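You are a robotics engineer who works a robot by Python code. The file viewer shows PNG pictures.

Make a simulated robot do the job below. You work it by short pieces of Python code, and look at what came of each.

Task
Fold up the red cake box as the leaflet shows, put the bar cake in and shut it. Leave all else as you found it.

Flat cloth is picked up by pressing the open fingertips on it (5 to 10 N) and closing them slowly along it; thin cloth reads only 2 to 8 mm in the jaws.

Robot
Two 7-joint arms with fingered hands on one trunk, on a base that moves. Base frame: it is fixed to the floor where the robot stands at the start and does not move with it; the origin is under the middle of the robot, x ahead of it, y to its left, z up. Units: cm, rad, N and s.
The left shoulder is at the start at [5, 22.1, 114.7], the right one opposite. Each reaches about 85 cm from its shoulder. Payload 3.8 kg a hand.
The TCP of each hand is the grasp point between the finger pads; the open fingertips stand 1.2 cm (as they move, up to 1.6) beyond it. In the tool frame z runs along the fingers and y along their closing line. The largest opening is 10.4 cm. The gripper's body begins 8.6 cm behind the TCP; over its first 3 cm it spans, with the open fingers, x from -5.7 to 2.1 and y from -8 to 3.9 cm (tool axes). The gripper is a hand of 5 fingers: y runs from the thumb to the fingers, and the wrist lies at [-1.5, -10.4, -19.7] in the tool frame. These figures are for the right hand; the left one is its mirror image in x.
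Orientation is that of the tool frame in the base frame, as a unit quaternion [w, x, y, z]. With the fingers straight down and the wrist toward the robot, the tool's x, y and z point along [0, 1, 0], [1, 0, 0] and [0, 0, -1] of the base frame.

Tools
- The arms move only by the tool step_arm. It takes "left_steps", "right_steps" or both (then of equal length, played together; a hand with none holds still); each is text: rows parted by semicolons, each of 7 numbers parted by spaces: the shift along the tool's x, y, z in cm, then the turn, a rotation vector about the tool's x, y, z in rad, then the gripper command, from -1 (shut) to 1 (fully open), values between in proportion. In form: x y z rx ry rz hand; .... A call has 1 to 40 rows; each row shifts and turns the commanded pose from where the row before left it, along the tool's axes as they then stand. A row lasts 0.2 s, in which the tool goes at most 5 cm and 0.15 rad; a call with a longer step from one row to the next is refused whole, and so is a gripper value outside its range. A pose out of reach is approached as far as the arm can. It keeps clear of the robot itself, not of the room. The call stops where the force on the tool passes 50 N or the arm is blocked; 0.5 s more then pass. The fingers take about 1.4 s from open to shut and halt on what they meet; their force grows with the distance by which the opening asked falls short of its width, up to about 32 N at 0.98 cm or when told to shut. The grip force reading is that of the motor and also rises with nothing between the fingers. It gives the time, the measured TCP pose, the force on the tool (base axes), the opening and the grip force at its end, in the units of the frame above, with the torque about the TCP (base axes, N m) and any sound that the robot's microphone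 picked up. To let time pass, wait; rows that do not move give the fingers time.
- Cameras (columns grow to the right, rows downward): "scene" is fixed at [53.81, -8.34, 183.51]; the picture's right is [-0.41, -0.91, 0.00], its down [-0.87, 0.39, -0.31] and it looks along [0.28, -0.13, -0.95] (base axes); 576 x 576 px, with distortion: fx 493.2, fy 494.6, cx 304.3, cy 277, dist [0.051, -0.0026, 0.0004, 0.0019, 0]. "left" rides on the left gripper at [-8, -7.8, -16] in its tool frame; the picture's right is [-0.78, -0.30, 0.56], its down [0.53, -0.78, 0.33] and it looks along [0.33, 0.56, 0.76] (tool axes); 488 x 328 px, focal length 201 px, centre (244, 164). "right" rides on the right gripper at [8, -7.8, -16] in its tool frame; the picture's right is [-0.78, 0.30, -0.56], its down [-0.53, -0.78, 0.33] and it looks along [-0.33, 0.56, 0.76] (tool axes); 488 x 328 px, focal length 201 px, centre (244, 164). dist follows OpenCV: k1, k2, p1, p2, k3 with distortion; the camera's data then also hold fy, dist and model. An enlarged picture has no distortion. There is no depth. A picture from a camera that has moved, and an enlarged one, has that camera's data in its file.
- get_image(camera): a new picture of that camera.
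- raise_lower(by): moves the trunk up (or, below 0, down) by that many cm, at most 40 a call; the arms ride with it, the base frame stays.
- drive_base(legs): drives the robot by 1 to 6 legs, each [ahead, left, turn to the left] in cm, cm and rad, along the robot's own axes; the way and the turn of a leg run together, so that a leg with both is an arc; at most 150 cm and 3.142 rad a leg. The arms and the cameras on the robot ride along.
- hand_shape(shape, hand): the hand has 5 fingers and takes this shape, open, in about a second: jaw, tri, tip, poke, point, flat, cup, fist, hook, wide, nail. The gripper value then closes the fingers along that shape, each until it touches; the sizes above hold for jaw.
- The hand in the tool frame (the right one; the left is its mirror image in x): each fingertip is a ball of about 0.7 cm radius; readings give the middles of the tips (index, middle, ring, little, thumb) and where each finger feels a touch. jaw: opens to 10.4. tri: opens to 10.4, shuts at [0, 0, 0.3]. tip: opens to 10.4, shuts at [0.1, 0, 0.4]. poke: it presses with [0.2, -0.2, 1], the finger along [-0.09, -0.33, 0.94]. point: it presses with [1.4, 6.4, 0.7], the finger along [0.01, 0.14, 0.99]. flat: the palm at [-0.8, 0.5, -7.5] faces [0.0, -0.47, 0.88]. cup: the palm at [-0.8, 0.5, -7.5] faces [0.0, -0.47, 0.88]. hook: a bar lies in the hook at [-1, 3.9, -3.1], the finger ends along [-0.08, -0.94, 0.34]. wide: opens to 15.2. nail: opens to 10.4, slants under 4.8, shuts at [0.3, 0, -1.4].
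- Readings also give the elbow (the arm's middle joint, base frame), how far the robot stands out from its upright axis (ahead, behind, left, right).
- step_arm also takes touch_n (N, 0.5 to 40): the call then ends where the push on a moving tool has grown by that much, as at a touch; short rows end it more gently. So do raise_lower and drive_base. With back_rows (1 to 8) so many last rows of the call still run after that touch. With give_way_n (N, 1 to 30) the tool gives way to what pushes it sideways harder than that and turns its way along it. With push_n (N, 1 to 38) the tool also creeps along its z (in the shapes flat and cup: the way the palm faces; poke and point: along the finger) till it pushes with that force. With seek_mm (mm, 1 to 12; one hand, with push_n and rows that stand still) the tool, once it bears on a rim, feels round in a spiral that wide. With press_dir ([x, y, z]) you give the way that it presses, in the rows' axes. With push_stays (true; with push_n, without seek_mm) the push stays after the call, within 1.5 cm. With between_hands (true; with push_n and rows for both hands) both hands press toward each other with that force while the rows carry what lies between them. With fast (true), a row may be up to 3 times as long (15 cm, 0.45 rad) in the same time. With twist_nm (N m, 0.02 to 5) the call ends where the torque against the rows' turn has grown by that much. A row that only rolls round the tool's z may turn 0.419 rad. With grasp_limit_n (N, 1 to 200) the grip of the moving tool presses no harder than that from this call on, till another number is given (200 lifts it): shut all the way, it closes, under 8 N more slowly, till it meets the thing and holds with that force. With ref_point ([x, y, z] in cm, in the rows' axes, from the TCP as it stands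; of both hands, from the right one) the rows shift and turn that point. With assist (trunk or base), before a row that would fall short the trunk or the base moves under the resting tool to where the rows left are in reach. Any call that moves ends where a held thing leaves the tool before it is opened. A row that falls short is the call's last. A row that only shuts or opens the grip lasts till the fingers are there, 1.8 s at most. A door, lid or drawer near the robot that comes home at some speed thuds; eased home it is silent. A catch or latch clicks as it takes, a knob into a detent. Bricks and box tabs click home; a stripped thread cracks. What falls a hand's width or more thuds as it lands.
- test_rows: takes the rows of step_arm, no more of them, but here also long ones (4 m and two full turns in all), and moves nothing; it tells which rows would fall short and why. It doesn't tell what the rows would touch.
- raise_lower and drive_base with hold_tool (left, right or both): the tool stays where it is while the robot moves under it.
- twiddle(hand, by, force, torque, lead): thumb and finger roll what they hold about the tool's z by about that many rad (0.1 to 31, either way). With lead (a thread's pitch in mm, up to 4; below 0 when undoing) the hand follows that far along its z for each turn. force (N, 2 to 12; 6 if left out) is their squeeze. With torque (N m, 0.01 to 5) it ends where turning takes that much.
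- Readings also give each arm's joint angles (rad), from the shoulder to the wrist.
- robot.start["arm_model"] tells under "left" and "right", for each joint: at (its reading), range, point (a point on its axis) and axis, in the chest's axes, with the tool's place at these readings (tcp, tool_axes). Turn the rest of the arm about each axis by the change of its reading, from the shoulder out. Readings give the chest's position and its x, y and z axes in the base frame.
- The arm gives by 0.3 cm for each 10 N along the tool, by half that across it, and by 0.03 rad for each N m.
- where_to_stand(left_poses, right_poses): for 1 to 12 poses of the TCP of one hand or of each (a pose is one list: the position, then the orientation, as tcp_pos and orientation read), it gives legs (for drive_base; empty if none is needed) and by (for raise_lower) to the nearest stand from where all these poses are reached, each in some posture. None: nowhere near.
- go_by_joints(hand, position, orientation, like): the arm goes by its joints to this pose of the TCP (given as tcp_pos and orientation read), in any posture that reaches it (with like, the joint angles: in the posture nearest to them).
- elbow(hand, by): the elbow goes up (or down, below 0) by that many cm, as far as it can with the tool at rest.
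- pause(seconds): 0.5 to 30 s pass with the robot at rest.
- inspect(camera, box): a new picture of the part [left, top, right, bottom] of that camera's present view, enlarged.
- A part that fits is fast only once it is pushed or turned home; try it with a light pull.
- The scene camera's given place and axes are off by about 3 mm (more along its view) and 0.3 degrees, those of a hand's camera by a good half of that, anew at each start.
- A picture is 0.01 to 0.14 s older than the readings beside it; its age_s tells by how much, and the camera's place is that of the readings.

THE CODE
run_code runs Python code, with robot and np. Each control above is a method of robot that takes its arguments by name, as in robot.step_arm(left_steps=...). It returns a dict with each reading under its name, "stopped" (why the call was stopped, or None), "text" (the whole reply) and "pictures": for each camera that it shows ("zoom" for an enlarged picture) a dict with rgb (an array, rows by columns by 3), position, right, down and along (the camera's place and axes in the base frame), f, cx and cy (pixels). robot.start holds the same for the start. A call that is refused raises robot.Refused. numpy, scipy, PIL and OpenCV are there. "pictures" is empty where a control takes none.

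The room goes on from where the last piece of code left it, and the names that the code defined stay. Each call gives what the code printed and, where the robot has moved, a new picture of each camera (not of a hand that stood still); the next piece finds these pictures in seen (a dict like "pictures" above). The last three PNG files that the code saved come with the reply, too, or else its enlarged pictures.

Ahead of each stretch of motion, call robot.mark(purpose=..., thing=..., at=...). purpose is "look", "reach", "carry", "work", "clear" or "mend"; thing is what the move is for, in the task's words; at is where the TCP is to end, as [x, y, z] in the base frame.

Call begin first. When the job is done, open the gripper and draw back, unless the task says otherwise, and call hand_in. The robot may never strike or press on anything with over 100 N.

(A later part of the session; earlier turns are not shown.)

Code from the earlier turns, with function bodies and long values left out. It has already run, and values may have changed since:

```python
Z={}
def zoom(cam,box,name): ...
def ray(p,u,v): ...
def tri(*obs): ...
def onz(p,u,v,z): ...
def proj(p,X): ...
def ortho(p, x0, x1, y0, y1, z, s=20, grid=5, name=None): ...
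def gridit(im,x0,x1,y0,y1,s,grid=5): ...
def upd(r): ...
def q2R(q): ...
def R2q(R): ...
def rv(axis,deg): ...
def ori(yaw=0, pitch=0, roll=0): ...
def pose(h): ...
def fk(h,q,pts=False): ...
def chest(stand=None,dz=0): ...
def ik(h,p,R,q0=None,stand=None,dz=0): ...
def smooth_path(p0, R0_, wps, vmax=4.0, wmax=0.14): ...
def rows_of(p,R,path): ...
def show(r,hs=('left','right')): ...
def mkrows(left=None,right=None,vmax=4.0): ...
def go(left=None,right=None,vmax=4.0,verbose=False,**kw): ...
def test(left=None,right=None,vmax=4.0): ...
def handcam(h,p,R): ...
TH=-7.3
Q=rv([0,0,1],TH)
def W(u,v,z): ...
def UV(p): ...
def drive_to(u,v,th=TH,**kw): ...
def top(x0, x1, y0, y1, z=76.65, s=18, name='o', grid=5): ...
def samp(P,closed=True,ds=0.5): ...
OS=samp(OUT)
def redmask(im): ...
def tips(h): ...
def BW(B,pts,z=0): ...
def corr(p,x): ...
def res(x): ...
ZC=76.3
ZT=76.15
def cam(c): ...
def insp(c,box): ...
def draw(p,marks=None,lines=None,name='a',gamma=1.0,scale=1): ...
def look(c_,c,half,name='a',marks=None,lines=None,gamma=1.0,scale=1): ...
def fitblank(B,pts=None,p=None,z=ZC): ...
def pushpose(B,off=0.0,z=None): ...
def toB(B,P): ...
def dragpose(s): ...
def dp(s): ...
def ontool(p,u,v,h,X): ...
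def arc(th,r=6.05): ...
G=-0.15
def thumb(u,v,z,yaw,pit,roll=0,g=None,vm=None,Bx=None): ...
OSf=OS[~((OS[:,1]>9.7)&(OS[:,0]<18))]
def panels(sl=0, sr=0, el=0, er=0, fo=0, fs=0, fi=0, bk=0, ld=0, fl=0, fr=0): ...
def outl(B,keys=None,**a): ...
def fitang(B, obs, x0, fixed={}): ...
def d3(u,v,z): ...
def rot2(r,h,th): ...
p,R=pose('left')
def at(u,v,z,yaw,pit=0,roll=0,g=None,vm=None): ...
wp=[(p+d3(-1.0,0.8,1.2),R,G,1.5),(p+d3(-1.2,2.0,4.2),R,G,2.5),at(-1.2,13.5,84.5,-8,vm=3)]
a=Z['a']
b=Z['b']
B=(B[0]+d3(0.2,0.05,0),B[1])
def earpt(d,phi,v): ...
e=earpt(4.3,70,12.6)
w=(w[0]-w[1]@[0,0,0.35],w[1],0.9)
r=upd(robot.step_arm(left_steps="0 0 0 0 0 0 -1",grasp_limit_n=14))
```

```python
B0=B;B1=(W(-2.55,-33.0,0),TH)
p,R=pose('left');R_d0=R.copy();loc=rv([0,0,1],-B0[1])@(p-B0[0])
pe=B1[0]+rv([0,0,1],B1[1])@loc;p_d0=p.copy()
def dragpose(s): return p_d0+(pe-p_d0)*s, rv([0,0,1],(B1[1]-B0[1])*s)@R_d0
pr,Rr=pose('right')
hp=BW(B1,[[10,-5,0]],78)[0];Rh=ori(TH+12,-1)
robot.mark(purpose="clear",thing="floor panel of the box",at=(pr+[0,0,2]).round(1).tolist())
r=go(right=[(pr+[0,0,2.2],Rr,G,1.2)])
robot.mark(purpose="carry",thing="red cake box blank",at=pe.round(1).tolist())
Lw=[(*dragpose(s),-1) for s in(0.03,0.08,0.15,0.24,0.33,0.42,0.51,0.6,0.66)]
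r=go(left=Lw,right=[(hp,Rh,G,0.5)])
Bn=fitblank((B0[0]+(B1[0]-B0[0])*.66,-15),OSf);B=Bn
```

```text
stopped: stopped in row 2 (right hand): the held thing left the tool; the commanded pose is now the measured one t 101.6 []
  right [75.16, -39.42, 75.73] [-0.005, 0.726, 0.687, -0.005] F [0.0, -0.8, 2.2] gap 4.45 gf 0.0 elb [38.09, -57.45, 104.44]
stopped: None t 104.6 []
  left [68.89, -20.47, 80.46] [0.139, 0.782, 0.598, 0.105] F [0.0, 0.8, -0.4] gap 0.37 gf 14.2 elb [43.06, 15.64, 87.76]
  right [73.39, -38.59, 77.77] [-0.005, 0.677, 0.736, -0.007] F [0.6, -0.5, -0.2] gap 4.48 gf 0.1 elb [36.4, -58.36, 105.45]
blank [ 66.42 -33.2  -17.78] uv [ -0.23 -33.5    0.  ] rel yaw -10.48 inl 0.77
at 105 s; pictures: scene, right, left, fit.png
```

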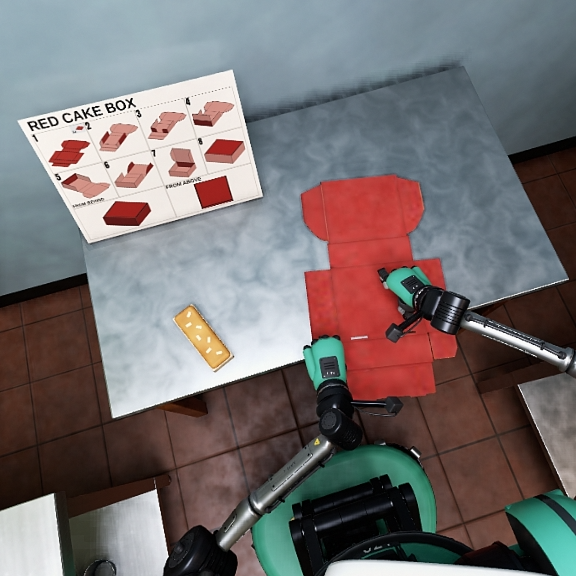

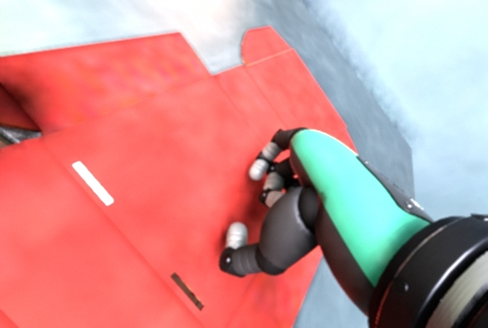

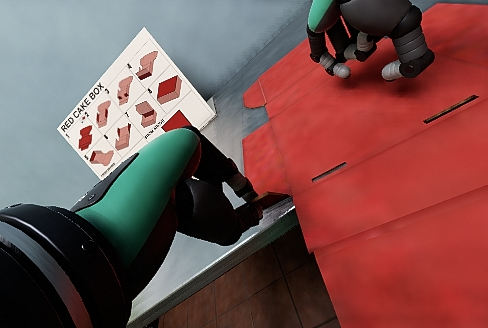

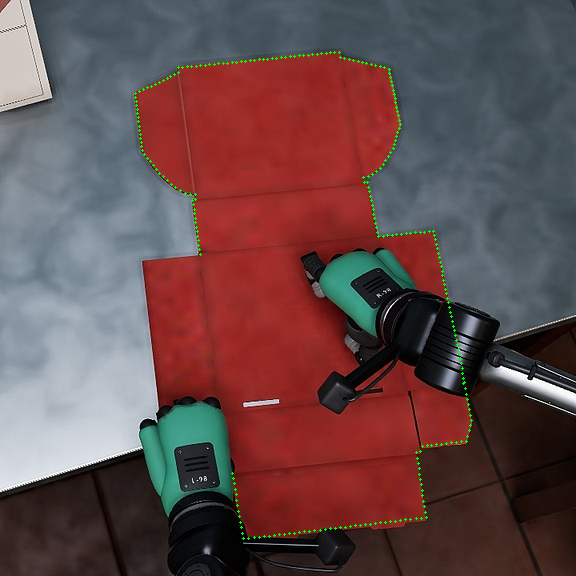

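```python
p,R=pose('left')
d=Q@np.array([-4.7,-1.2,0])
Lw=[(p+d*s,rv([0,0,1],11*s)@R,-1) for s in(0.1,0.28,0.5,0.72,0.9,1)]
robot.mark(purpose="carry",thing="red cake box blank",at=Lw[-1][0].round(1).tolist())
t=test(left=Lw)
if 'short' not in t['text']:
    r=go(left=Lw)
    B=fitblank((B[0]+d*.6,-10),OSf)
    print(UV(BW(B,[[0.27,15.6,0],[0.27,-15.6,0]])).round(2))
```

```text
every row is in reach
left fingertips at the last pose, as now bent (base frame): [[64.2, -21.6, 80.3], [61.8, -20.2, 85.9], [61.6, -18.5, 86.5], [61.4, -17.3, 87.0], [63.0, -21.2, 79.9]]
stopped: None t 106.3 []
  left [64.05, -21.18, 80.47] [0.128, 0.72, 0.672, 0.118] F [-0.2, 0.1, -0.6] gap 0.37 gf 13.8 elb [40.2, 12.09, 86.75]
blank [ 63.11 -34.04 -10.44] uv [ -3.41 -34.75   0.  ] rel yaw -3.14 inl 0.59
[[ -2.28 -19.19   0.  ]
 [ -3.99 -50.34   0.  ]]
at 106 s; pictures: scene, left, fit.png
```

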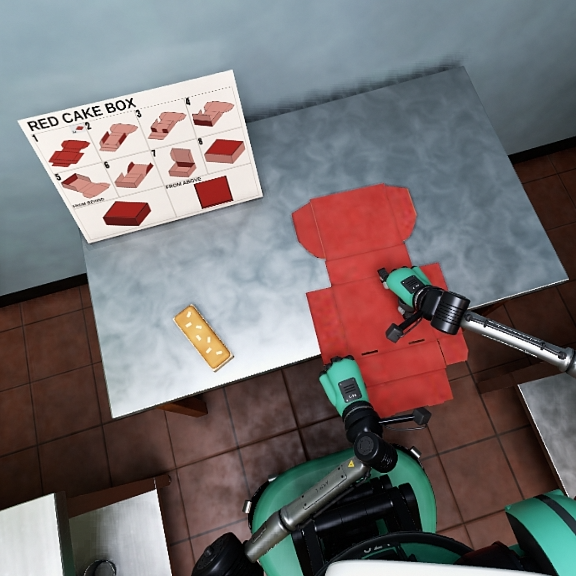

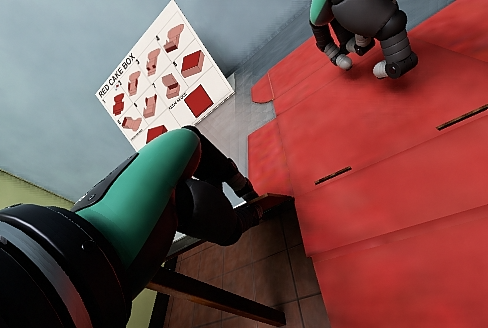

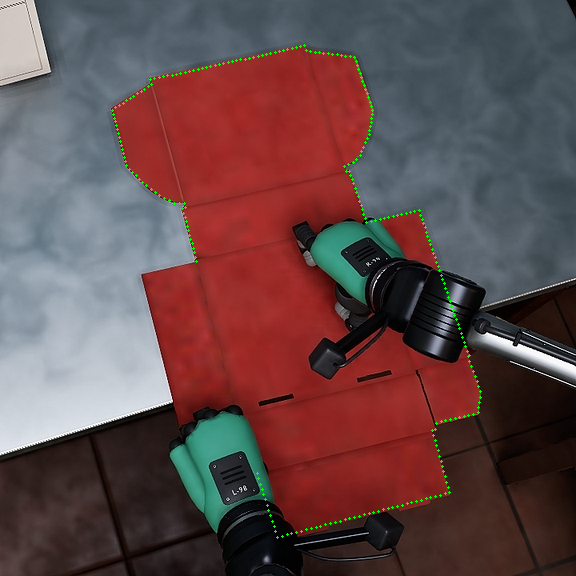

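```python
def hold(h,u,v,yaw,n=20,z0=76.4,pit=-0.6,pre=None):
    w=at(u,v,z0,yaw,pit,vm=2.5)
    robot.mark(purpose="reach",thing="box, to hold it down",at=[round(w[0][0],1),round(w[0][1],1),75.6])
    r=go(**{h:(pre or [])+[w]})
    r=go(**{h:[(w[0]-[0,0,1.3],w[1],G,0.3)]},touch_n=3)
    r=upd(robot.step_arm(**{h+'_steps':'; '.join([f'0 0 0 0 0 0 {G}']*5)},push_n=n,push_stays=True));show(r,[h]);print(r.get(h+'_touch'));return r
t=test(right=[at(13,-3,77.3,80,-0.6)])
r=hold('right',13,-3,80,pre=[at(13,-3,77.3,80,-0.6)])
p,R=pose('left')
robot.mark(purpose="clear",thing="left ear",at=at(-1,17,85,0)[0].round(1).tolist())
r=upd(robot.step_arm(left_steps="0 0 0 0 0 0 0.9"))
r=go(left=[(p+d3(0,3.5,0.8),R,0.9,2),at(-0.5,19.5,83,-25,20,g=0.9,vm=3),at(0.5,17,85,-80,20,g=0.9,vm=3)])
r=upd(robot.hand_shape(shape='nail',hand='left'))
Bn=fitblank(B,OSf[OSf[:,0]>0]);B=Bn
look('left',BW(B,[[1,13,0]],ZC+1)[0],7,'a',None,outl(B,['earl','walll','outer'],sl=0,el=40),gamma=0.7,scale=2)
```

```text
every row is in reach
right fingertips at the last pose, as now bent (base frame): [[76.3, -36.5, 78.7], [76.1, -40.0, 82.0], [77.5, -40.8, 82.8], [78.5, -41.3, 83.5], [74.2, -42.1, 78.9]]
stopped: None t 108.7 []
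  right [75.29, -39.19, 76.31] [-0.002, 0.175, 0.985, -0.002] F [0.2, 0.3, -0.3] gap 4.48 gf 0.1 elb [41.51, -55.65, 104.32]
stopped: stopped in row 5 (right hand): the force on the tool changed by as much as was asked; the commanded pose now lies on the row's line, as far along as the tool got t 110.3 []
  right [75.37, -39.4, 75.76] [-0.003, 0.18, 0.984, -0.005] F [1.1, 0.2, 2.2] gap 4.37 gf 0.2 elb [41.77, -54.92, 104.1]
stopped: None t 111.5 []
  right [75.46, -39.25, 75.55] [0.0, 0.18, 0.984, -0.003] F [-3.3, -1.4, 20.4] gap 4.37 gf 0.1 elb [42.12, -55.08, 103.75]
[[0.55, 2.47, -0.7], None, None, None, [-0.24, -2.32, -0.73]]
stopped: None t 117.2 []
  left [66.81, -17.43, 85.06] [0.176, 0.984, -0.006, 0.002] F [-0.5, -0.3, 0.1] gap 9.62 gf 0.1 elb [52.78, 27.97, 101.51]
blank [ 63.32 -33.94 -10.7 ] uv [ -3.21 -34.63   0.  ] rel yaw -3.4 inl 0.65
at 118 s; pictures: scene, right, left, fit.png, a.png
```

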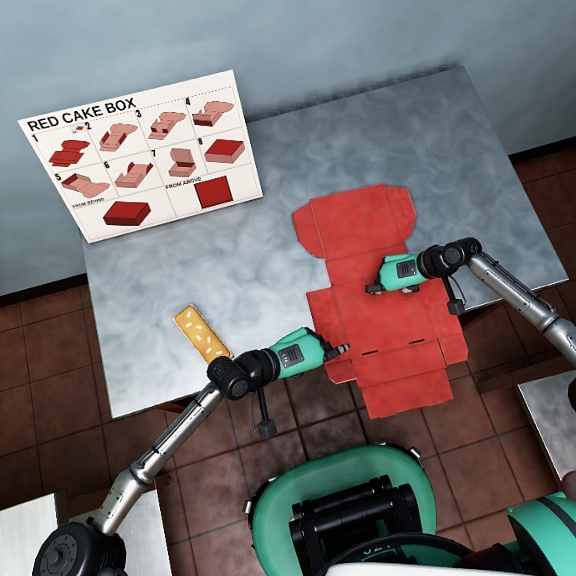

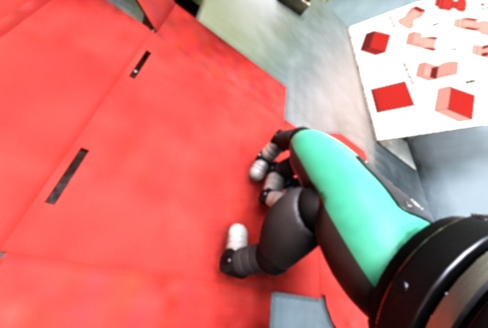

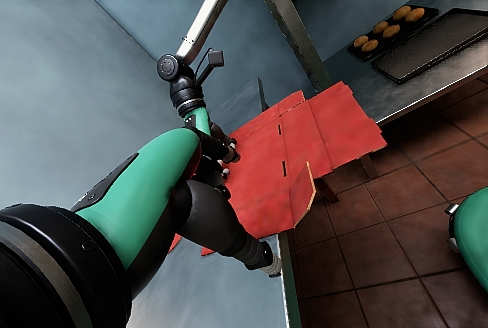

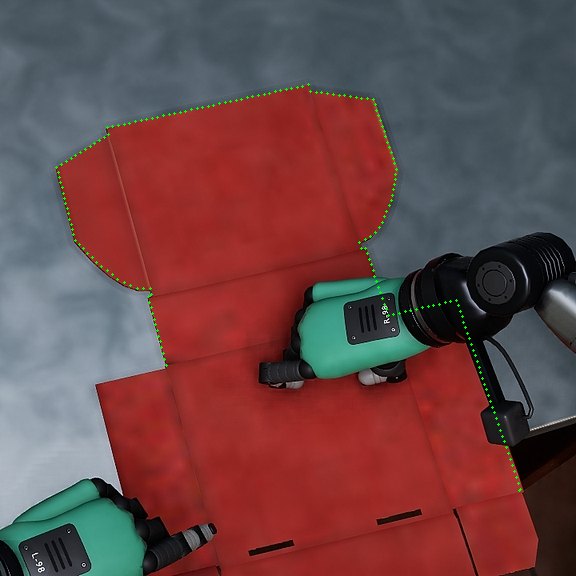

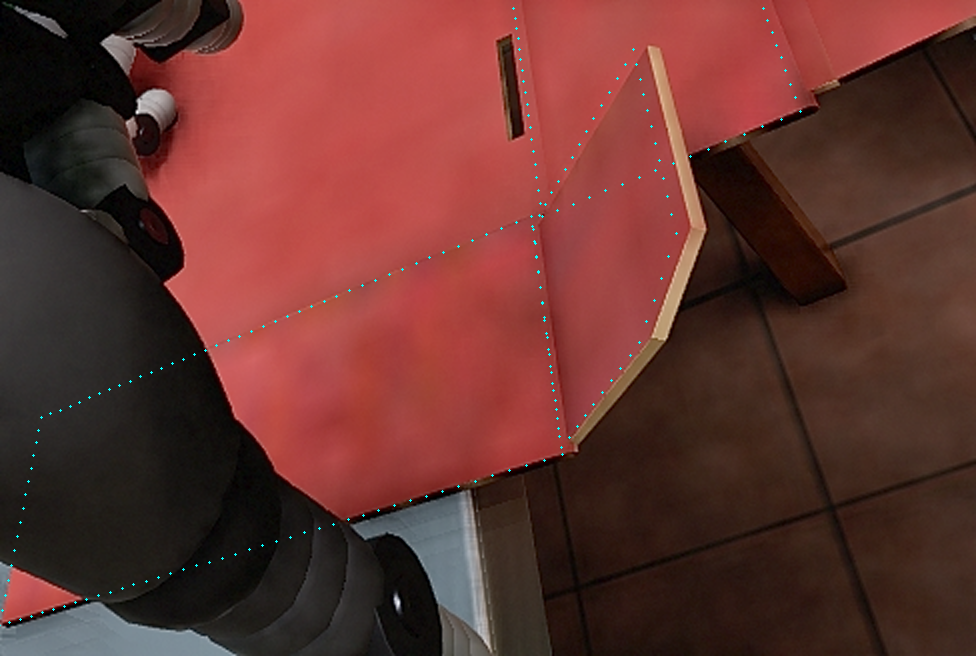

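```python
a=Z['a'];print(toB(B,onz(a,475/2,492/2,ZT-0.1)).round(2),toB(B,onz(a,575/2,449/2,76.2)).round(2))
Qb=rv([0,0,1],B[1])
def wallpt(s,th,u,r=5.0,off=None,pit=15,yaw=85,hv=9.55,vm=None):
    t=np.radians(th)
    if off is None: off=0.85+0.3*np.clip((th-60)/50,0,1)
    v=hv+r*np.cos(t)+off*np.sin(t);z=76.15+r*np.sin(t)-off*np.cos(t)
    return thumb(u,s*v,z,-s*yaw,pit,vm=vm)
wp=[thumb(1.1,18,80,-84,22,vm=1.2),thumb(1.1,17,77,-84,22,vm=1.5),thumb(1.1,16.6,75.1,-84,22,vm=1.0),thumb(1.15,15.8,74.9,-84,22,vm=1),thumb(1.2,14.55,75.0,-84,22,vm=0.8)]
robot.mark(purpose="reach",thing="left side wall",at=wp[-1][0].round(1).tolist())
wp2=[wallpt(1,th,u,pit=pt) for th,u,pt in[(6,1.25,21),(14,1.3,20),(23,1.4,18),(33,2,16),(45,2.7,15),(57,3.4,15),(69,3.9,15),(80,4,15),(90,4,15)]]
t=test(left=wp+wp2+[wallpt(1,137,4)])
if 'short' not in t['text']:
    r=go(left=wp);print(r.get('left_touch'));print(toB(B,tips('left')).round(2))
    if not r['stopped'] and not r.get('left_touch'):
        robot.mark(purpose="work",thing="left side wall",at=wp2[-1][0].round(1).tolist())
        r=go(left=wp2+[wp2[-1]]*2);print(r.get('left_touch'),Qb.T@r.get('left_mean force'),r.get('right_mean force'));print(toB(B,tips('left')).round(2))
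    look('left',BW(B,[[1,9,0]],ZC+3)[0],7,'a',None,outl(B,['earl','walll'],sl=90,el=36),gamma=0.7,scale=2)
```

```text
[[ 2.42 15.75 76.05]] [[-2.000e-02  1.556e+01  7.620e+01]]
every row is in reach
left fingertips at the last pose, as now bent (base frame): [[67.6, -37.0, 80.9], [69.2, -30.1, 84.2], [70.8, -29.7, 84.8], [72.1, -29.6, 85.5], [68.7, -25.9, 78.0]]
stopped: None t 121.1 []
  left [66.84, -23.34, 74.62] [0.191, 0.981, -0.042, -0.011] F [-0.1, 0.5, 0.0] gap 4.51 gf 0.0 elb [52.89, 20.74, 95.8]
[[-0.49, 2.59, -0.61], None, None, None, None]
[[ 1.61  8.95 76.94]
 [ 2.15 13.25 78.79]
 [ 3.74 14.09 79.57]
 [ 4.79 14.43 79.95]
 [ 1.11 14.45 74.9 ]]
at 121 s; pictures: scene, left, a.png
```

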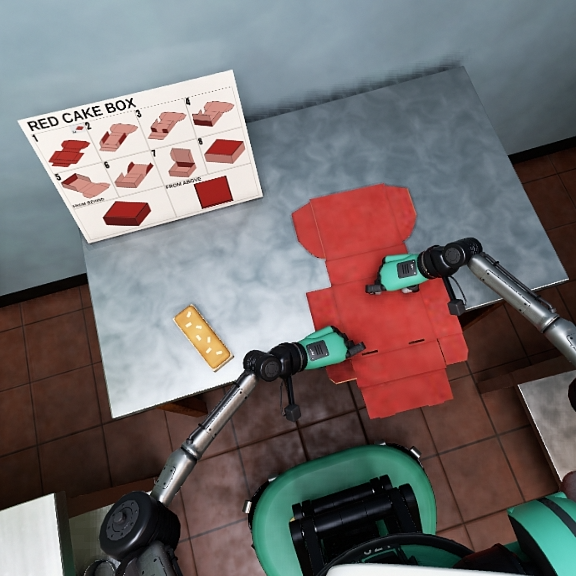

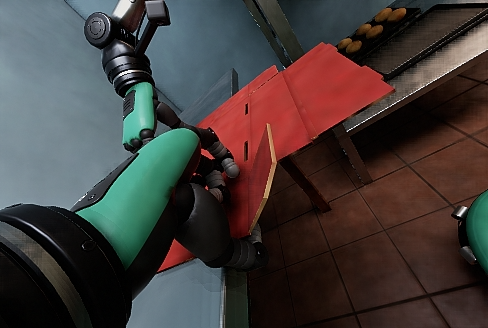

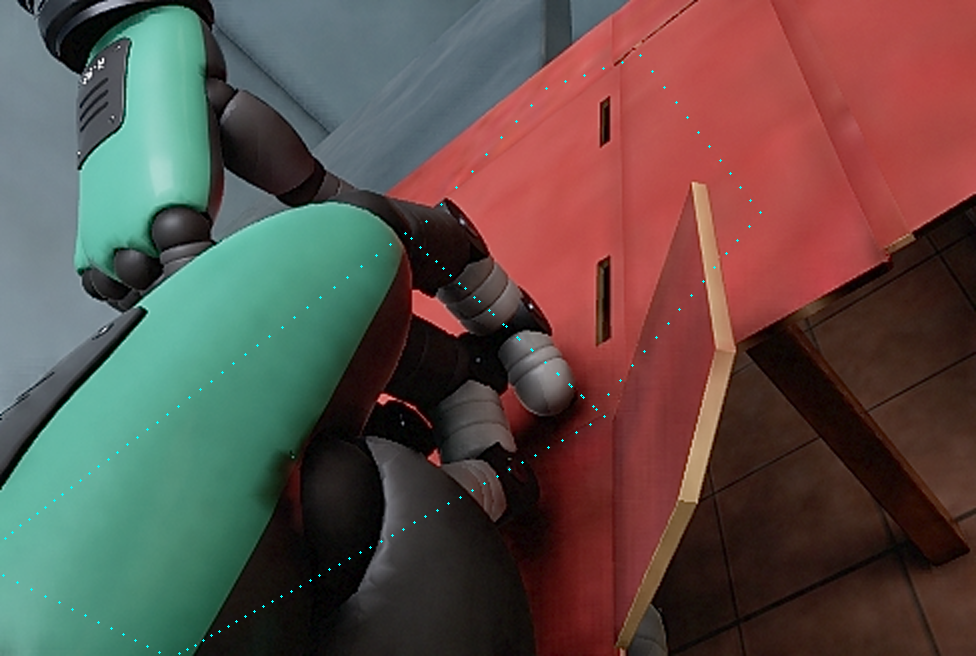

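```python
B=(B[0]+d3(-0.15,0,0),B[1])
wp2=[wallpt(1,th,u,pit=pt) for th,u,pt in[(5,1.3,22),(13,1.35,21),(23,1.5,19),(33,2,17),(45,2.7,15),(57,3.4,15),(69,3.9,15),(80,4,15),(90,4,15)]]
robot.mark(purpose="work",thing="left side wall",at=wp2[-1][0].round(1).tolist())
r=go(left=wp2+[wp2[-1]]*2);print(r.get('left_touch'),Qb.T@r.get('left_mean force'),r.get('right_mean force'));print(toB(B,tips('left')).round(2))
look('left',BW(B,[[0,8,0]],ZC+3)[0],7,'a',None,outl(B,['earl','walll'],sl=90,el=36),gamma=0.7,scale=2)
```

```text
stopped: None t 123.4 []
  left [68.84, -27.52, 80.61] [0.129, 0.991, -0.046, -0.004] F [-0.2, 3.2, -1.2] gap 4.46 gf 0.0 elb [56.93, 16.81, 99.63]
[None, None, None, None, [-0.22, -2.42, -0.91]] [-0.09536324  3.19789084 -1.47      ] [-0.54, -2.79, 19.48]
[[ 4.49  4.94 82.64]
 [ 5.07  8.97 85.02]
 [ 6.66  9.69 85.89]
 [ 7.72  9.98 86.31]
 [ 4.07 10.56 81.36]]
at 123 s; pictures: scene, left, a.png
```

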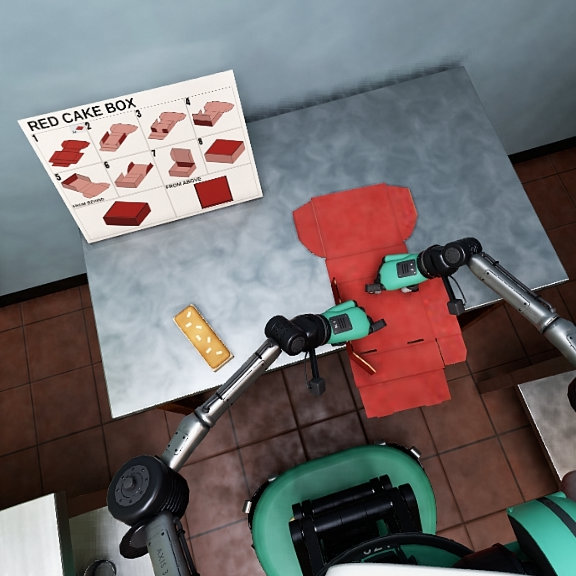

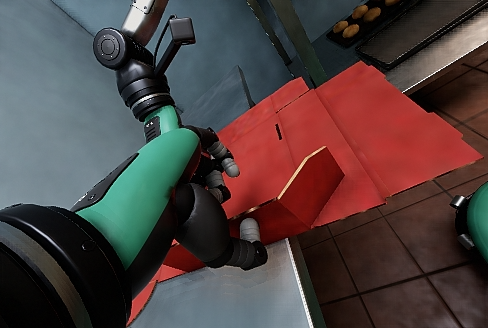

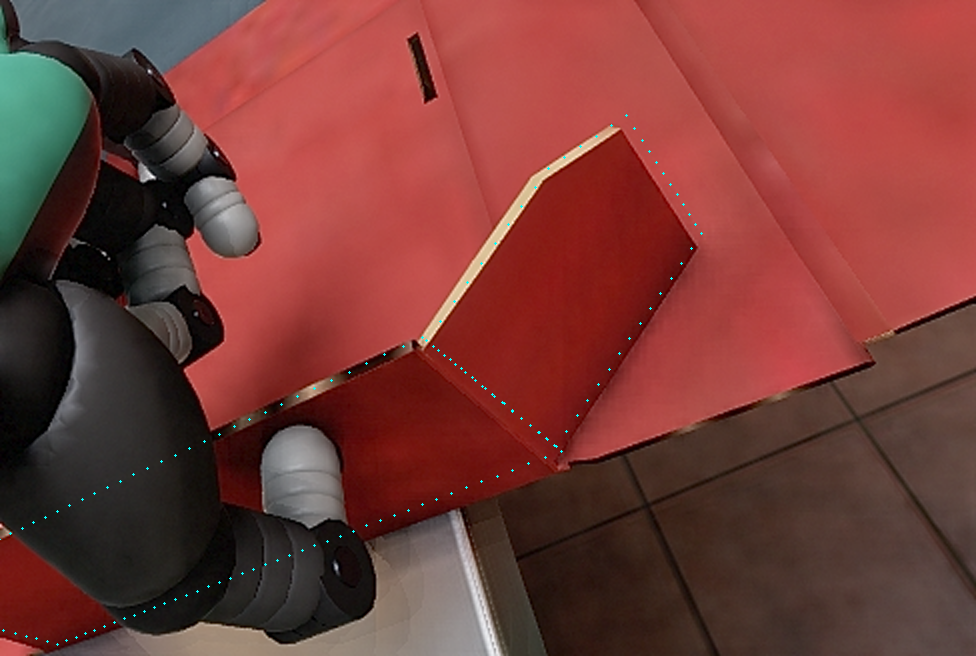

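```python
wp2=[wallpt(1,th,4,pit=15) for th in(97,105,113,121,128,134,138)]
robot.mark(purpose="work",thing="left side wall",at=wp2[-1][0].round(1).tolist())
r=go(left=wp2+[wp2[-1]]*2,touch_n=8);print(r.get('left_touch'),r.get('left_mean force'),r.get('right_mean force'));print(toB(B,tips('left')).round(2))
look('left',BW(B,[[0,6,0]],ZC+2)[0],7,'a',None,outl(B,['earl','walll'],sl=138,el=25),gamma=0.7,scale=2)
```

```text
stopped: None t 126.1 []
  left [67.99, -31.47, 79.94] [0.131, 0.99, -0.05, -0.007] F [1.1, 3.9, 3.0] gap 4.46 gf 0.0 elb [57.42, 13.15, 99.68]
[None, None, None, None, [0.23, -2.45, -0.66]] [1.0, 4.47, 2.26] [-0.28, -2.85, 19.55]
[[ 4.38  0.91 81.98]
 [ 5.    4.95 84.34]
 [ 6.6   5.66 85.2 ]
 [ 7.66  5.94 85.61]
 [ 3.9   6.62 80.67]]
at 126 s; pictures: scene, left, a.png
```

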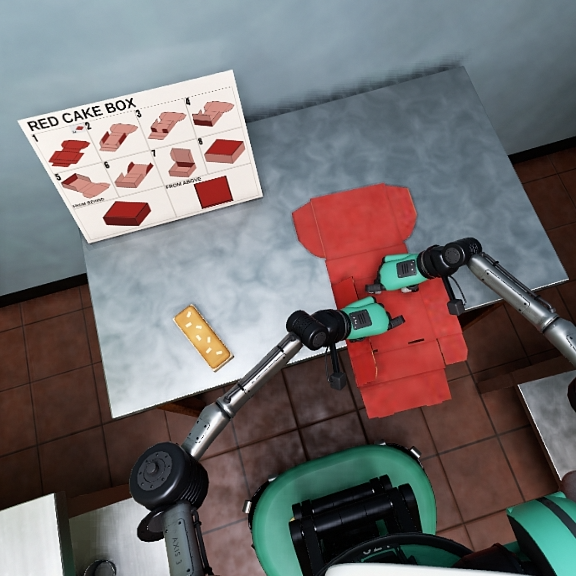

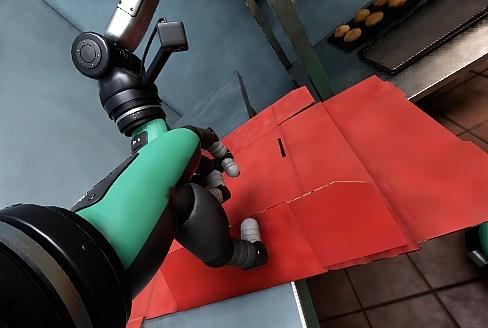

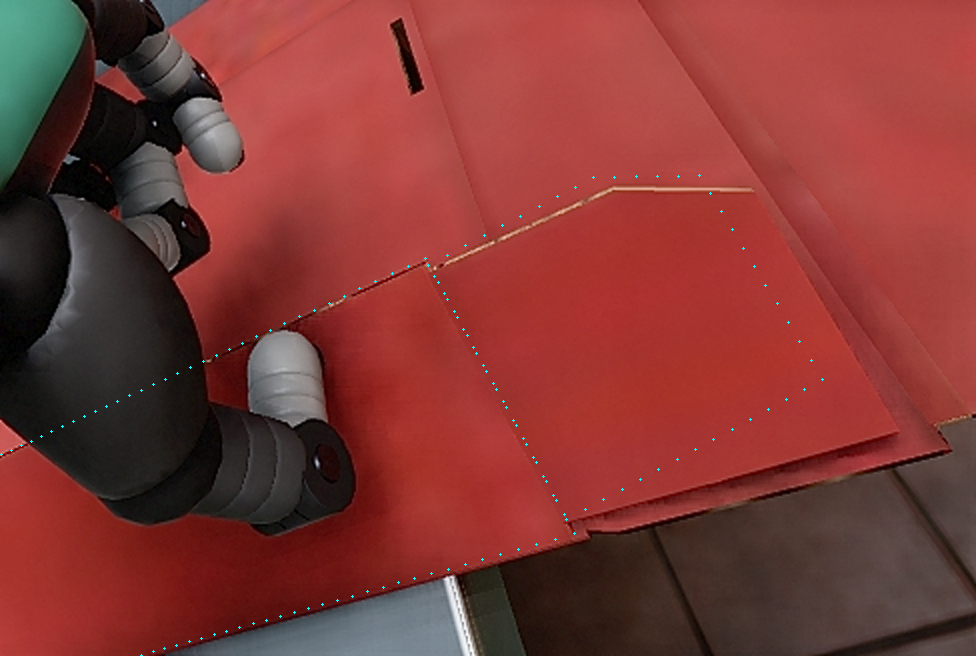

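```python
wp2=[wallpt(1,th,4,pit=15) for th in(130,120,108,96,84,72)]
robot.mark(purpose="clear",thing="left side wall",at=wp2[-1][0].round(1).tolist())
r=go(left=wp2+[wp2[-1]]*2);print(r.get('left_touch'),r.get('left_mean force'),r.get('right_mean force'));print(toB(B,tips('left')).round(2))
look('left',BW(B,[[0,9,0]],ZC+3)[0],7,'a',None,outl(B,['earl','walll'],sl=90,el=36),gamma=0.7,scale=2)
look('right',BW(B,[[6,9.5,0]],ZC+3)[0],11,'b',None,outl(B,['earl','walll'],sl=90,el=36),gamma=1,scale=2)
```

```text
stopped: None t 127.8 []
  left [68.95, -26.21, 79.8] [0.131, 0.99, -0.052, -0.008] F [-0.5, -0.5, 0.4] gap 4.46 gf 0.0 elb [56.73, 17.45, 99.49]
None [-0.19, 0.0, 0.2] [-0.7, -2.67, 19.83]
[[ 4.34  6.25 81.84]
 [ 4.98 10.29 84.2 ]
 [ 6.59 11.   85.06]
 [ 7.65 11.27 85.47]
 [ 3.77 11.85 80.5 ]]
at 128 s; pictures: scene, left, a.png, b.png
```

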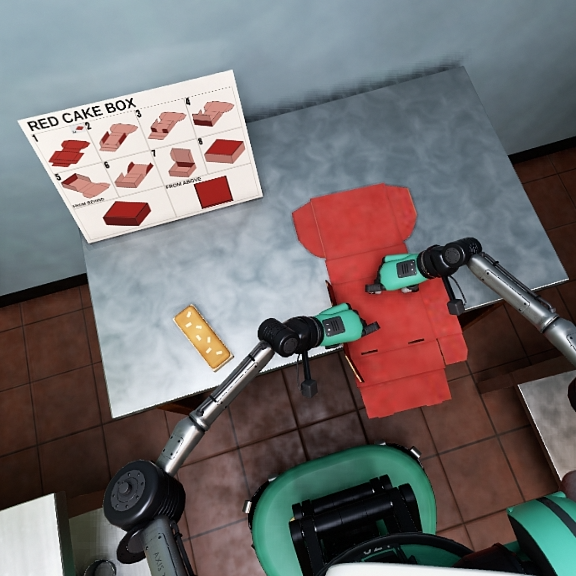

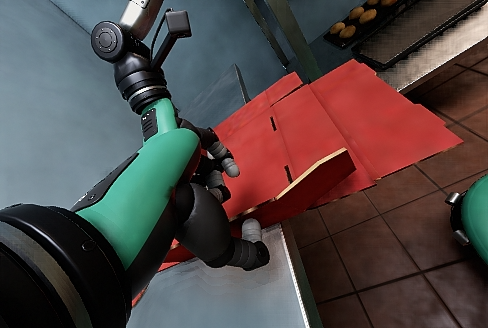

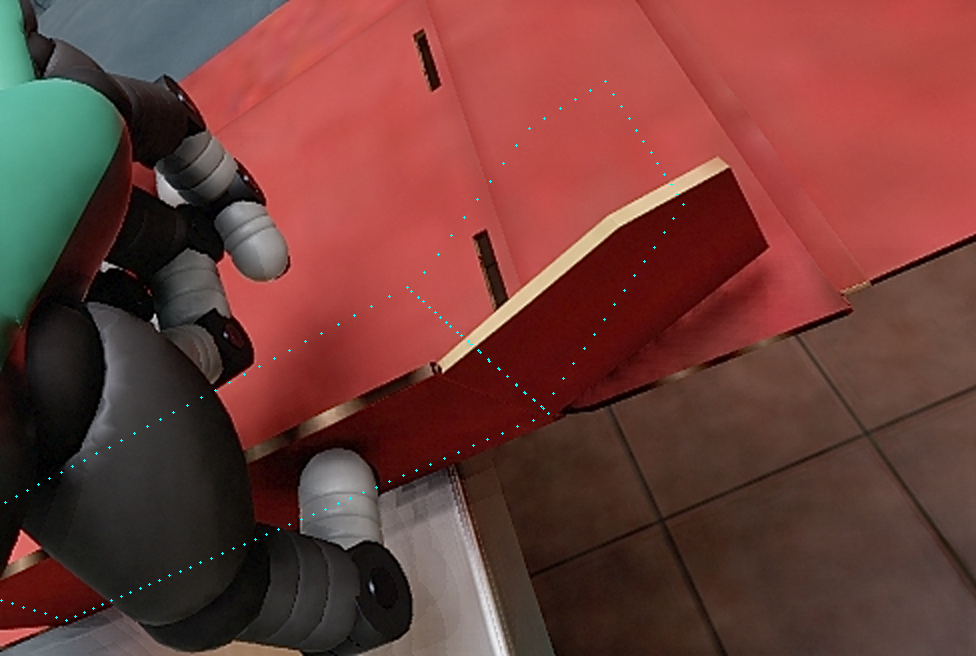

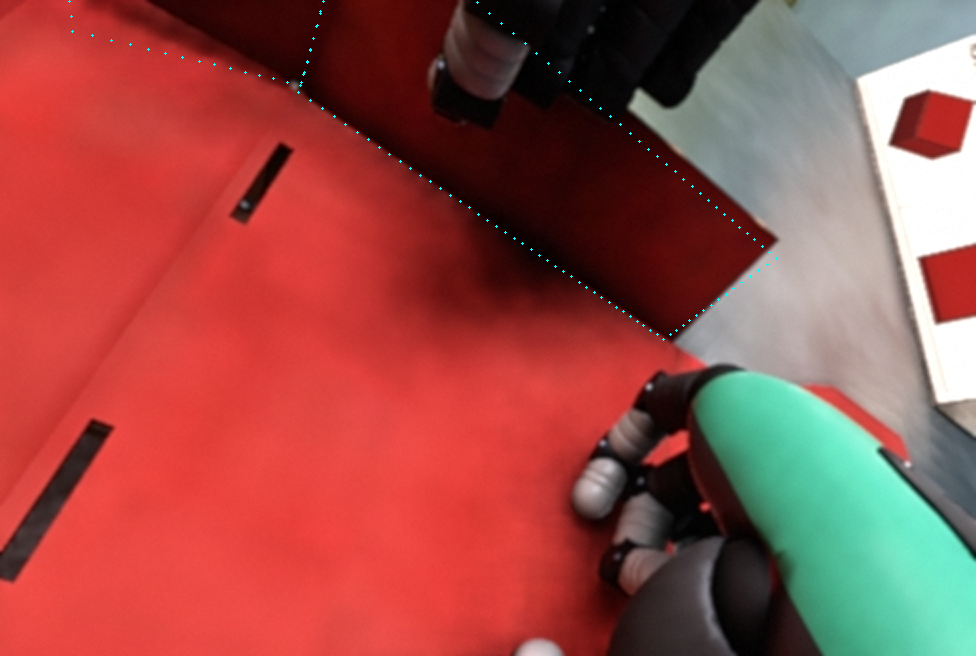

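```python
a=Z['a'];b=Z['b']
fitang(B,[(a,436/2,366/2,'walll',3),(a,722/2,162/2,'earl',3),(a,612/2,222/2,'earl',2),(a,766/2,243/2,'earl',4),(b,775/2,238/2,'walll',2)],dict(sl=80,el=20))
print(toB(B,onz(a,562/2,412/2,76.15)).round(2))
```

```text
{'sl': np.float64(74.9), 'el': np.float64(13.2)} res cm [-0.14 -0.09 -0.01  0.02 -0.03 -0.05 -0.04  0.09 -0.3  -0.17]
[[-2.000e-02  9.630e+00  7.615e+01]]
at 128 s; pictures: none, as the robot has not moved
```

```python
wp2=[wallpt(1,th,4,pit=15,off=1.05 if th>100 else None) for th in(82,95,108,121,133,144,153,159,162)]
robot.mark(purpose="work",thing="left side wall",at=wp2[-1][0].round(1).tolist())
r=go(left=wp2+[wp2[-1]]*3);print(r.get('left_touch'),r.get('left_mean force'),r.get('right_mean force'));print(toB(B,tips('left')).round(2))
look('left',BW(B,[[0,6,0]],ZC+2)[0],7,'c',None,outl(B,['earl','walll'],sl=160,el=3),gamma=0.7,scale=2)
wp2=[wallpt(1,th,4,pit=15) for th in(155,143,130,117,104,92,82,76)]
robot.mark(purpose="clear",thing="left side wall",at=wp2[-1][0].round(1).tolist())
r=go(left=wp2);print(r.get('left_touch'))
look('left',BW(B,[[0,9,0]],ZC+3)[0],7,'a',None,outl(B,['earl','walll'],sl=90,el=10),gamma=0.7,scale=2)
```

```text
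stopped: None t 130.7 []
  left [67.83, -32.27, 78.99] [0.125, 0.991, -0.044, -0.004] F [-0.6, 20.8, 20.7] gap 4.47 gf 0.0 elb [57.51, 12.13, 99.38]
[None, None, None, None, [0.21, -2.52, -0.66]] [0.25, 19.91, 20.49] [1.08, -6.74, 19.79]
[[ 4.350e+00 -4.000e-02  8.108e+01]
 [ 4.960e+00  4.080e+00  8.341e+01]
 [ 6.550e+00  4.810e+00  8.429e+01]
 [ 7.610e+00  5.090e+00  8.471e+01]
 [ 3.830e+00  5.720e+00  7.968e+01]]
stopped: None t 132.6 []
  left [68.97, -27.23, 79.32] [0.134, 0.99, -0.053, -0.006] F [-0.4, 1.0, -1.3] gap 4.49 gf 0.0 elb [56.51, 16.45, 98.78]
None
at 133 s; pictures: scene, left, c.png, a.png
```

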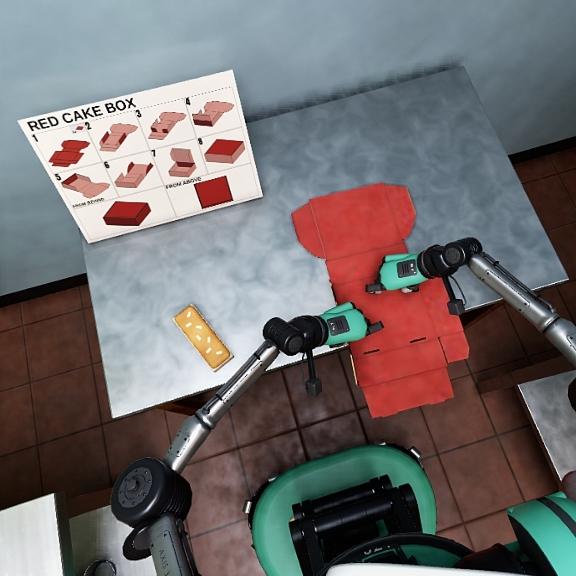

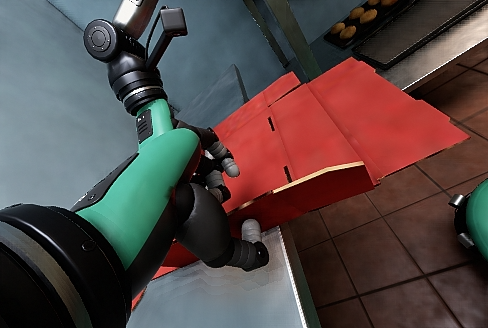

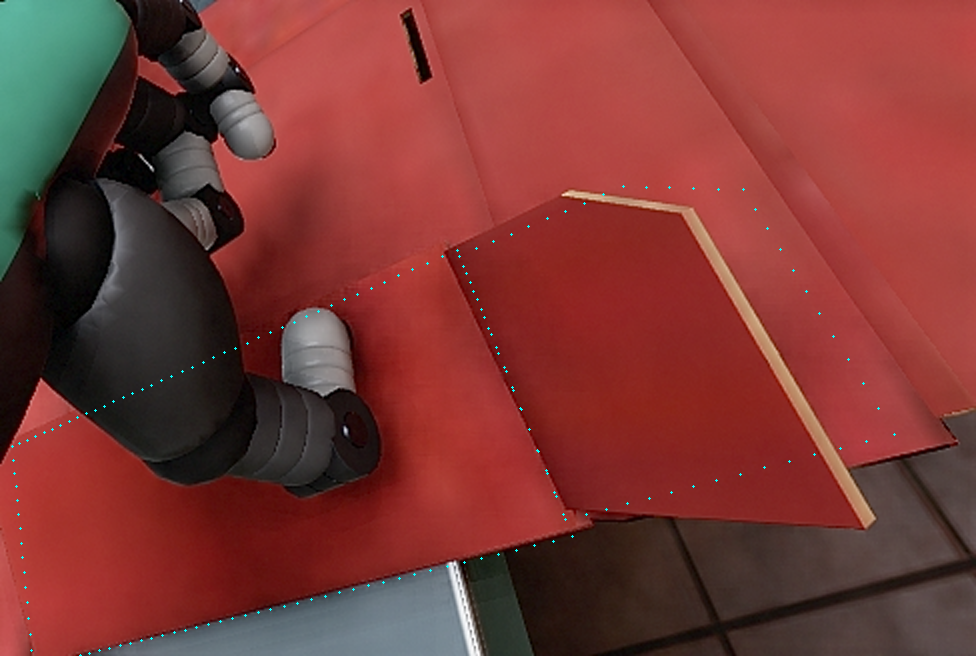

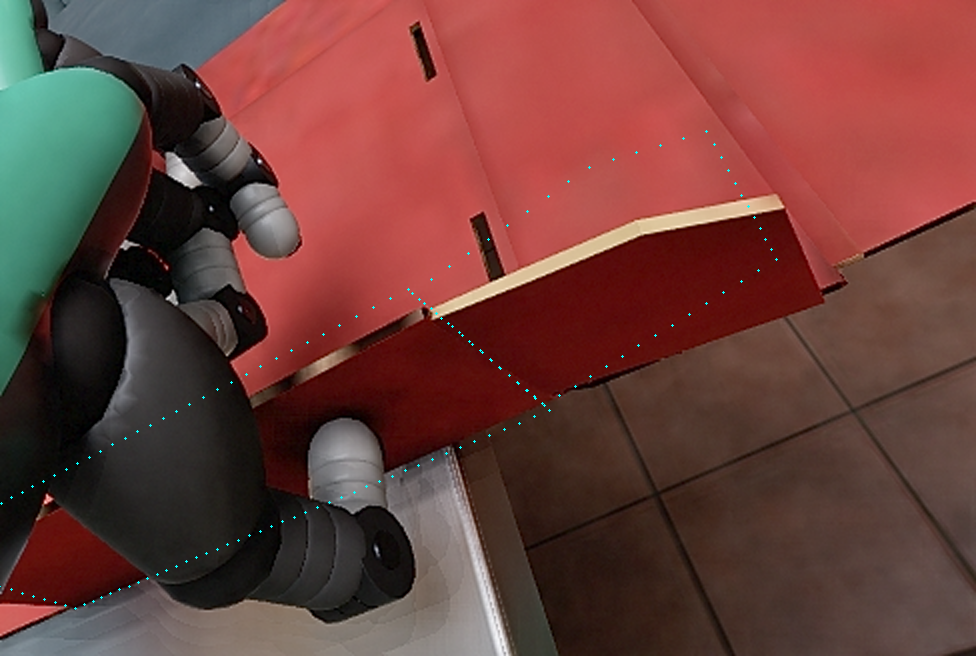

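```python
a=Z['a'];c=Z['c']
Bn=fitblank(B,OSf[OSf[:,0]>0])
for uv in [(845,283),(424,24),(436,77),(483,213),(556,393)]: print(toB(Bn,onz(a,uv[0]/2,uv[1]/2,76.22)).round(2))
B=(Bn[0]+d3(-0.15,0,0),Bn[1]);Qb=rv([0,0,1],B[1])
fitang(B,[(a,426/2,312/2,'walll',3),(a,780/2,201/2,'earl',3),(a,638/2,226/2,'earl',2),(a,821/2,298/2,'earl',4)],dict(sl=80,el=0))
fitang(B,[(c,446/2,247/2,'walll',3),(c,690/2,210/2,'earl',3),(c,566/2,194/2,'earl',2),(c,870/2,524/2,'earl',4)],dict(sl=150,el=-20))
```

```text
blank [ 63.41 -34.29 -10.02] uv [ -3.07 -34.96   0.  ] rel yaw -2.72 inl 0.65
[[-6.52  9.88 76.22]]
[[-6.000e-02 -6.980e+00  7.622e+01]]
[[ 0.15 -3.63 76.22]]
[[ 0.1   3.32 76.22]]
[[-0.19  9.55 76.22]]
{'sl': np.float64(81.3), 'el': np.float64(-5.0)} res cm [-0.21  0.1  -0.33  0.16 -0.23  0.15 -0.3   0.16]
{'sl': np.float64(144.4), 'el': np.float64(-31.8)} res cm [-0.45 -0.1  -0.05  0.02 -0.12 -0.02 -0.   -0.1 ]
at 133 s; pictures: fit.png
```

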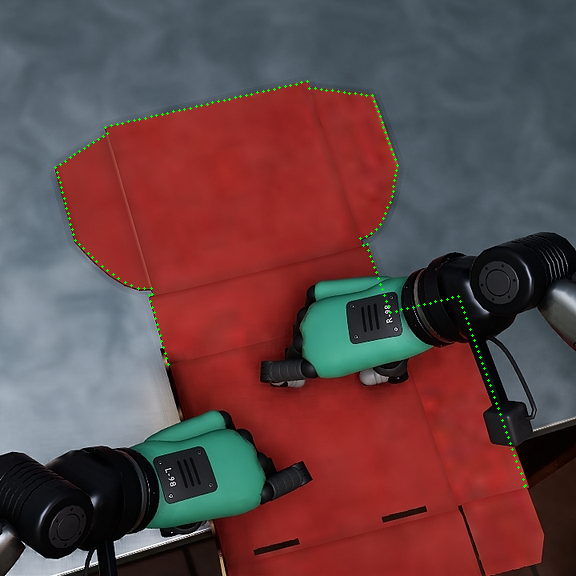

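```python
B=(B[0]+d3(-0.1,0,0),B[1])
pl,Rl=pose('left');pr,Rr=pose('right')
robot.mark(purpose="reach",thing="right side wall",at=thumb(2.2,-17,77.5,84,23)[0].round(1).tolist())
r=go(right=[(pr+[0,0,0.5],Rr,G,0.25)])
pr,Rr=pose('right')
Rw=[(pr+[0,0,1.5],Rr,G,1.5),thumb(8,-12,79.5,82,10,vm=2.5),thumb(3,-16.5,78.8,84,22,vm=2.5),thumb(2.2,-17,77.5,84,23,vm=1.2)]
Lw=[(pl+[0,0,1.8],Rl,G,1.2),(pl+[0,0,3.4],Rl,G,1.6),at(8,5.5,83,-82,7,vm=1.8),at(13,2.3,82,-80,0,vm=2),at(13,2.3,78,-80,-0.6,vm=2)]
t=test(Lw,Rw)
if 'short' not in t['text']:
    r=go(Lw,Rw)
    r=hold('left',13,2.3,-80)
    print(UV(r['right_elbow']))
    look('right',BW(B,[[1,-14,0]],ZC)[0],6,'a',None,outl(B,['earr','wallr','outer']),gamma=1,scale=2)
```

```text
stopped: None t 133.6 []
  right [75.66, -39.47, 75.77] [0.002, 0.18, 0.984, 0.001] F [1.9, -3.4, 13.2] gap 4.75 gf 0.0 elb [41.55, -54.98, 104.04]
every row is in reach
left fingertips at the last pose, as now bent (base frame): [[76.2, -37.3, 79.3], [77.2, -33.9, 82.6], [78.9, -33.6, 83.5], [80.1, -33.5, 84.0], [76.2, -31.3, 79.4]]
right fingertips at the last pose, as now bent (base frame): [[63.7, -45.7, 79.2], [63.4, -50.4, 81.0], [64.8, -51.4, 81.7], [65.7, -52.1, 82.3], [62.0, -51.4, 77.1]]
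stopped: None t 137.3 []
  left [76.5, -34.42, 77.76] [-0.002, 1.0, -0.001, -0.003] F [1.0, -0.2, 0.5] gap 4.38 gf 0.1 elb [58.16, 1.34, 104.7]
  right [63.22, -48.13, 76.73] [0.025, 0.137, 0.972, 0.19] F [0.1, -0.6, 0.9] gap 4.45 gf 0.2 elb [30.99, -60.13, 105.96]
stopped: None t 137.9 []
  left [76.27, -34.13, 76.44] [-0.006, 1.0, -0.002, -0.001] F [0.2, -0.8, 0.9] gap 4.38 gf 0.1 elb [58.16, 0.93, 104.04]
stopped: stopped in row 5 (left hand): the force on the tool changed by as much as was asked; the commanded pose now lies on the row's line, as far along as the tool got t 139.6 []
  left [76.4, -34.24, 75.7] [-0.003, 1.0, 0.002, 0.002] F [-0.7, -0.6, 2.0] gap 4.36 gf 0.0 elb [57.7, 0.77, 103.95]
stopped: None t 140.7 []
  left [76.31, -34.37, 75.6] [-0.001, 1.0, 0.004, 0.003] F [-1.7, 2.1, 20.1] gap 4.4 gf 0.0 elb [57.43, 0.36, 103.54]
[[-0.48, 2.51, -0.68], None, None, None, [0.18, -2.39, -0.61]]
[-31.94611229 -64.71376136 105.96      ]
at 141 s; pictures: scene, right, left, a.png
```

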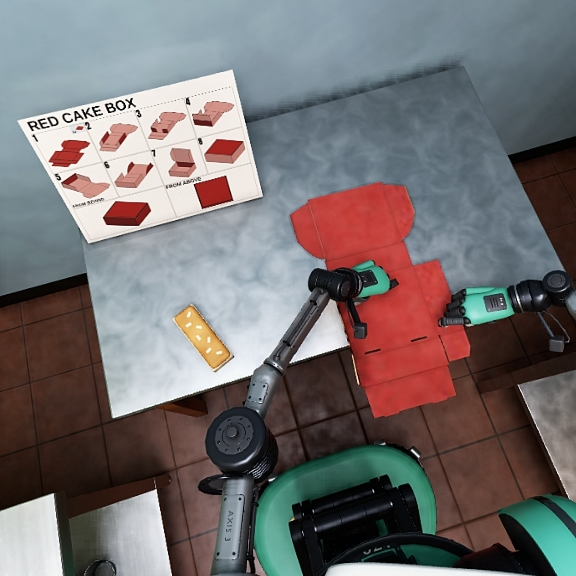

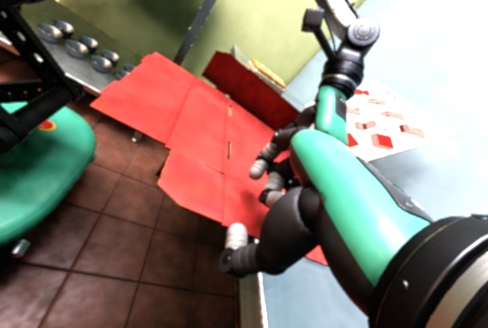

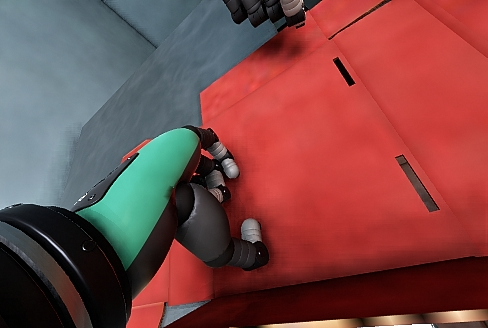

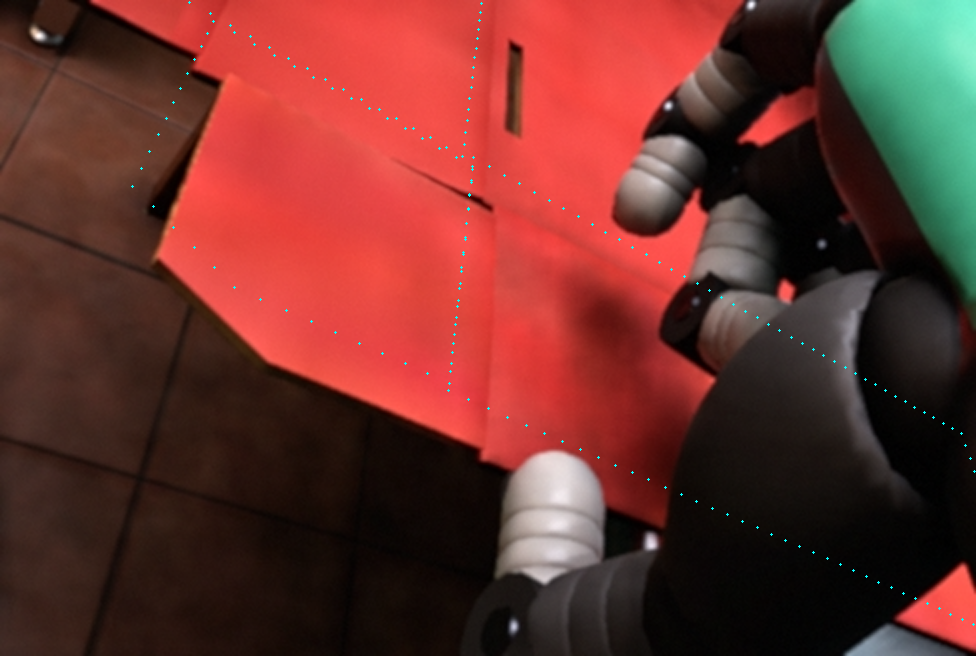

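```python
msk=(OS[:,0]>17.5)|(OS[:,1]<-9)|(OS[:,0]<-6.3)
Bn=fitblank(B,OS[msk])
a=Z['a']
for uv in [(483,461),(492,207),(510,42),(520,136),(195,68),(652,535)]: print(toB(Bn,onz(a,uv[0]/2,uv[1]/2,76.2)).round(2))
look('left',BW(Bn,[[0,0,0]],ZC)[0],10,'b',None,outl(Bn,['base','outer']),gamma=1,scale=2)
print(toB(Bn,tips('right')).round(2),toB(Bn,tips('left')).round(2))
```

```text
blank [ 63.44 -34.65  -9.03] uv [ -2.99 -35.32   0.  ] rel yaw -1.73 inl 0.71
[[  0.48 -16.27  76.2 ]]
[[  0.36 -10.34  76.2 ]]
[[ 0.6  -4.11 76.2 ]]
[[ 1.01 -7.56 76.2 ]]
[[ -6.04 -10.8   76.2 ]]
[[  4.15 -16.4   76.2 ]]
[[  1.89 -11.04  79.21]
 [  2.39 -15.49  81.04]
 [  3.89 -16.17  81.69]
 [  4.99 -16.68  82.24]
 [  1.21 -16.55  77.02]] [[13.04 -0.6  77.15]
 [13.41  2.8  80.27]
 [14.99  3.39 81.26]
 [16.04  3.64 81.71]
 [12.04  5.22 77.09]]
at 141 s; pictures: fit.png, b.png
```

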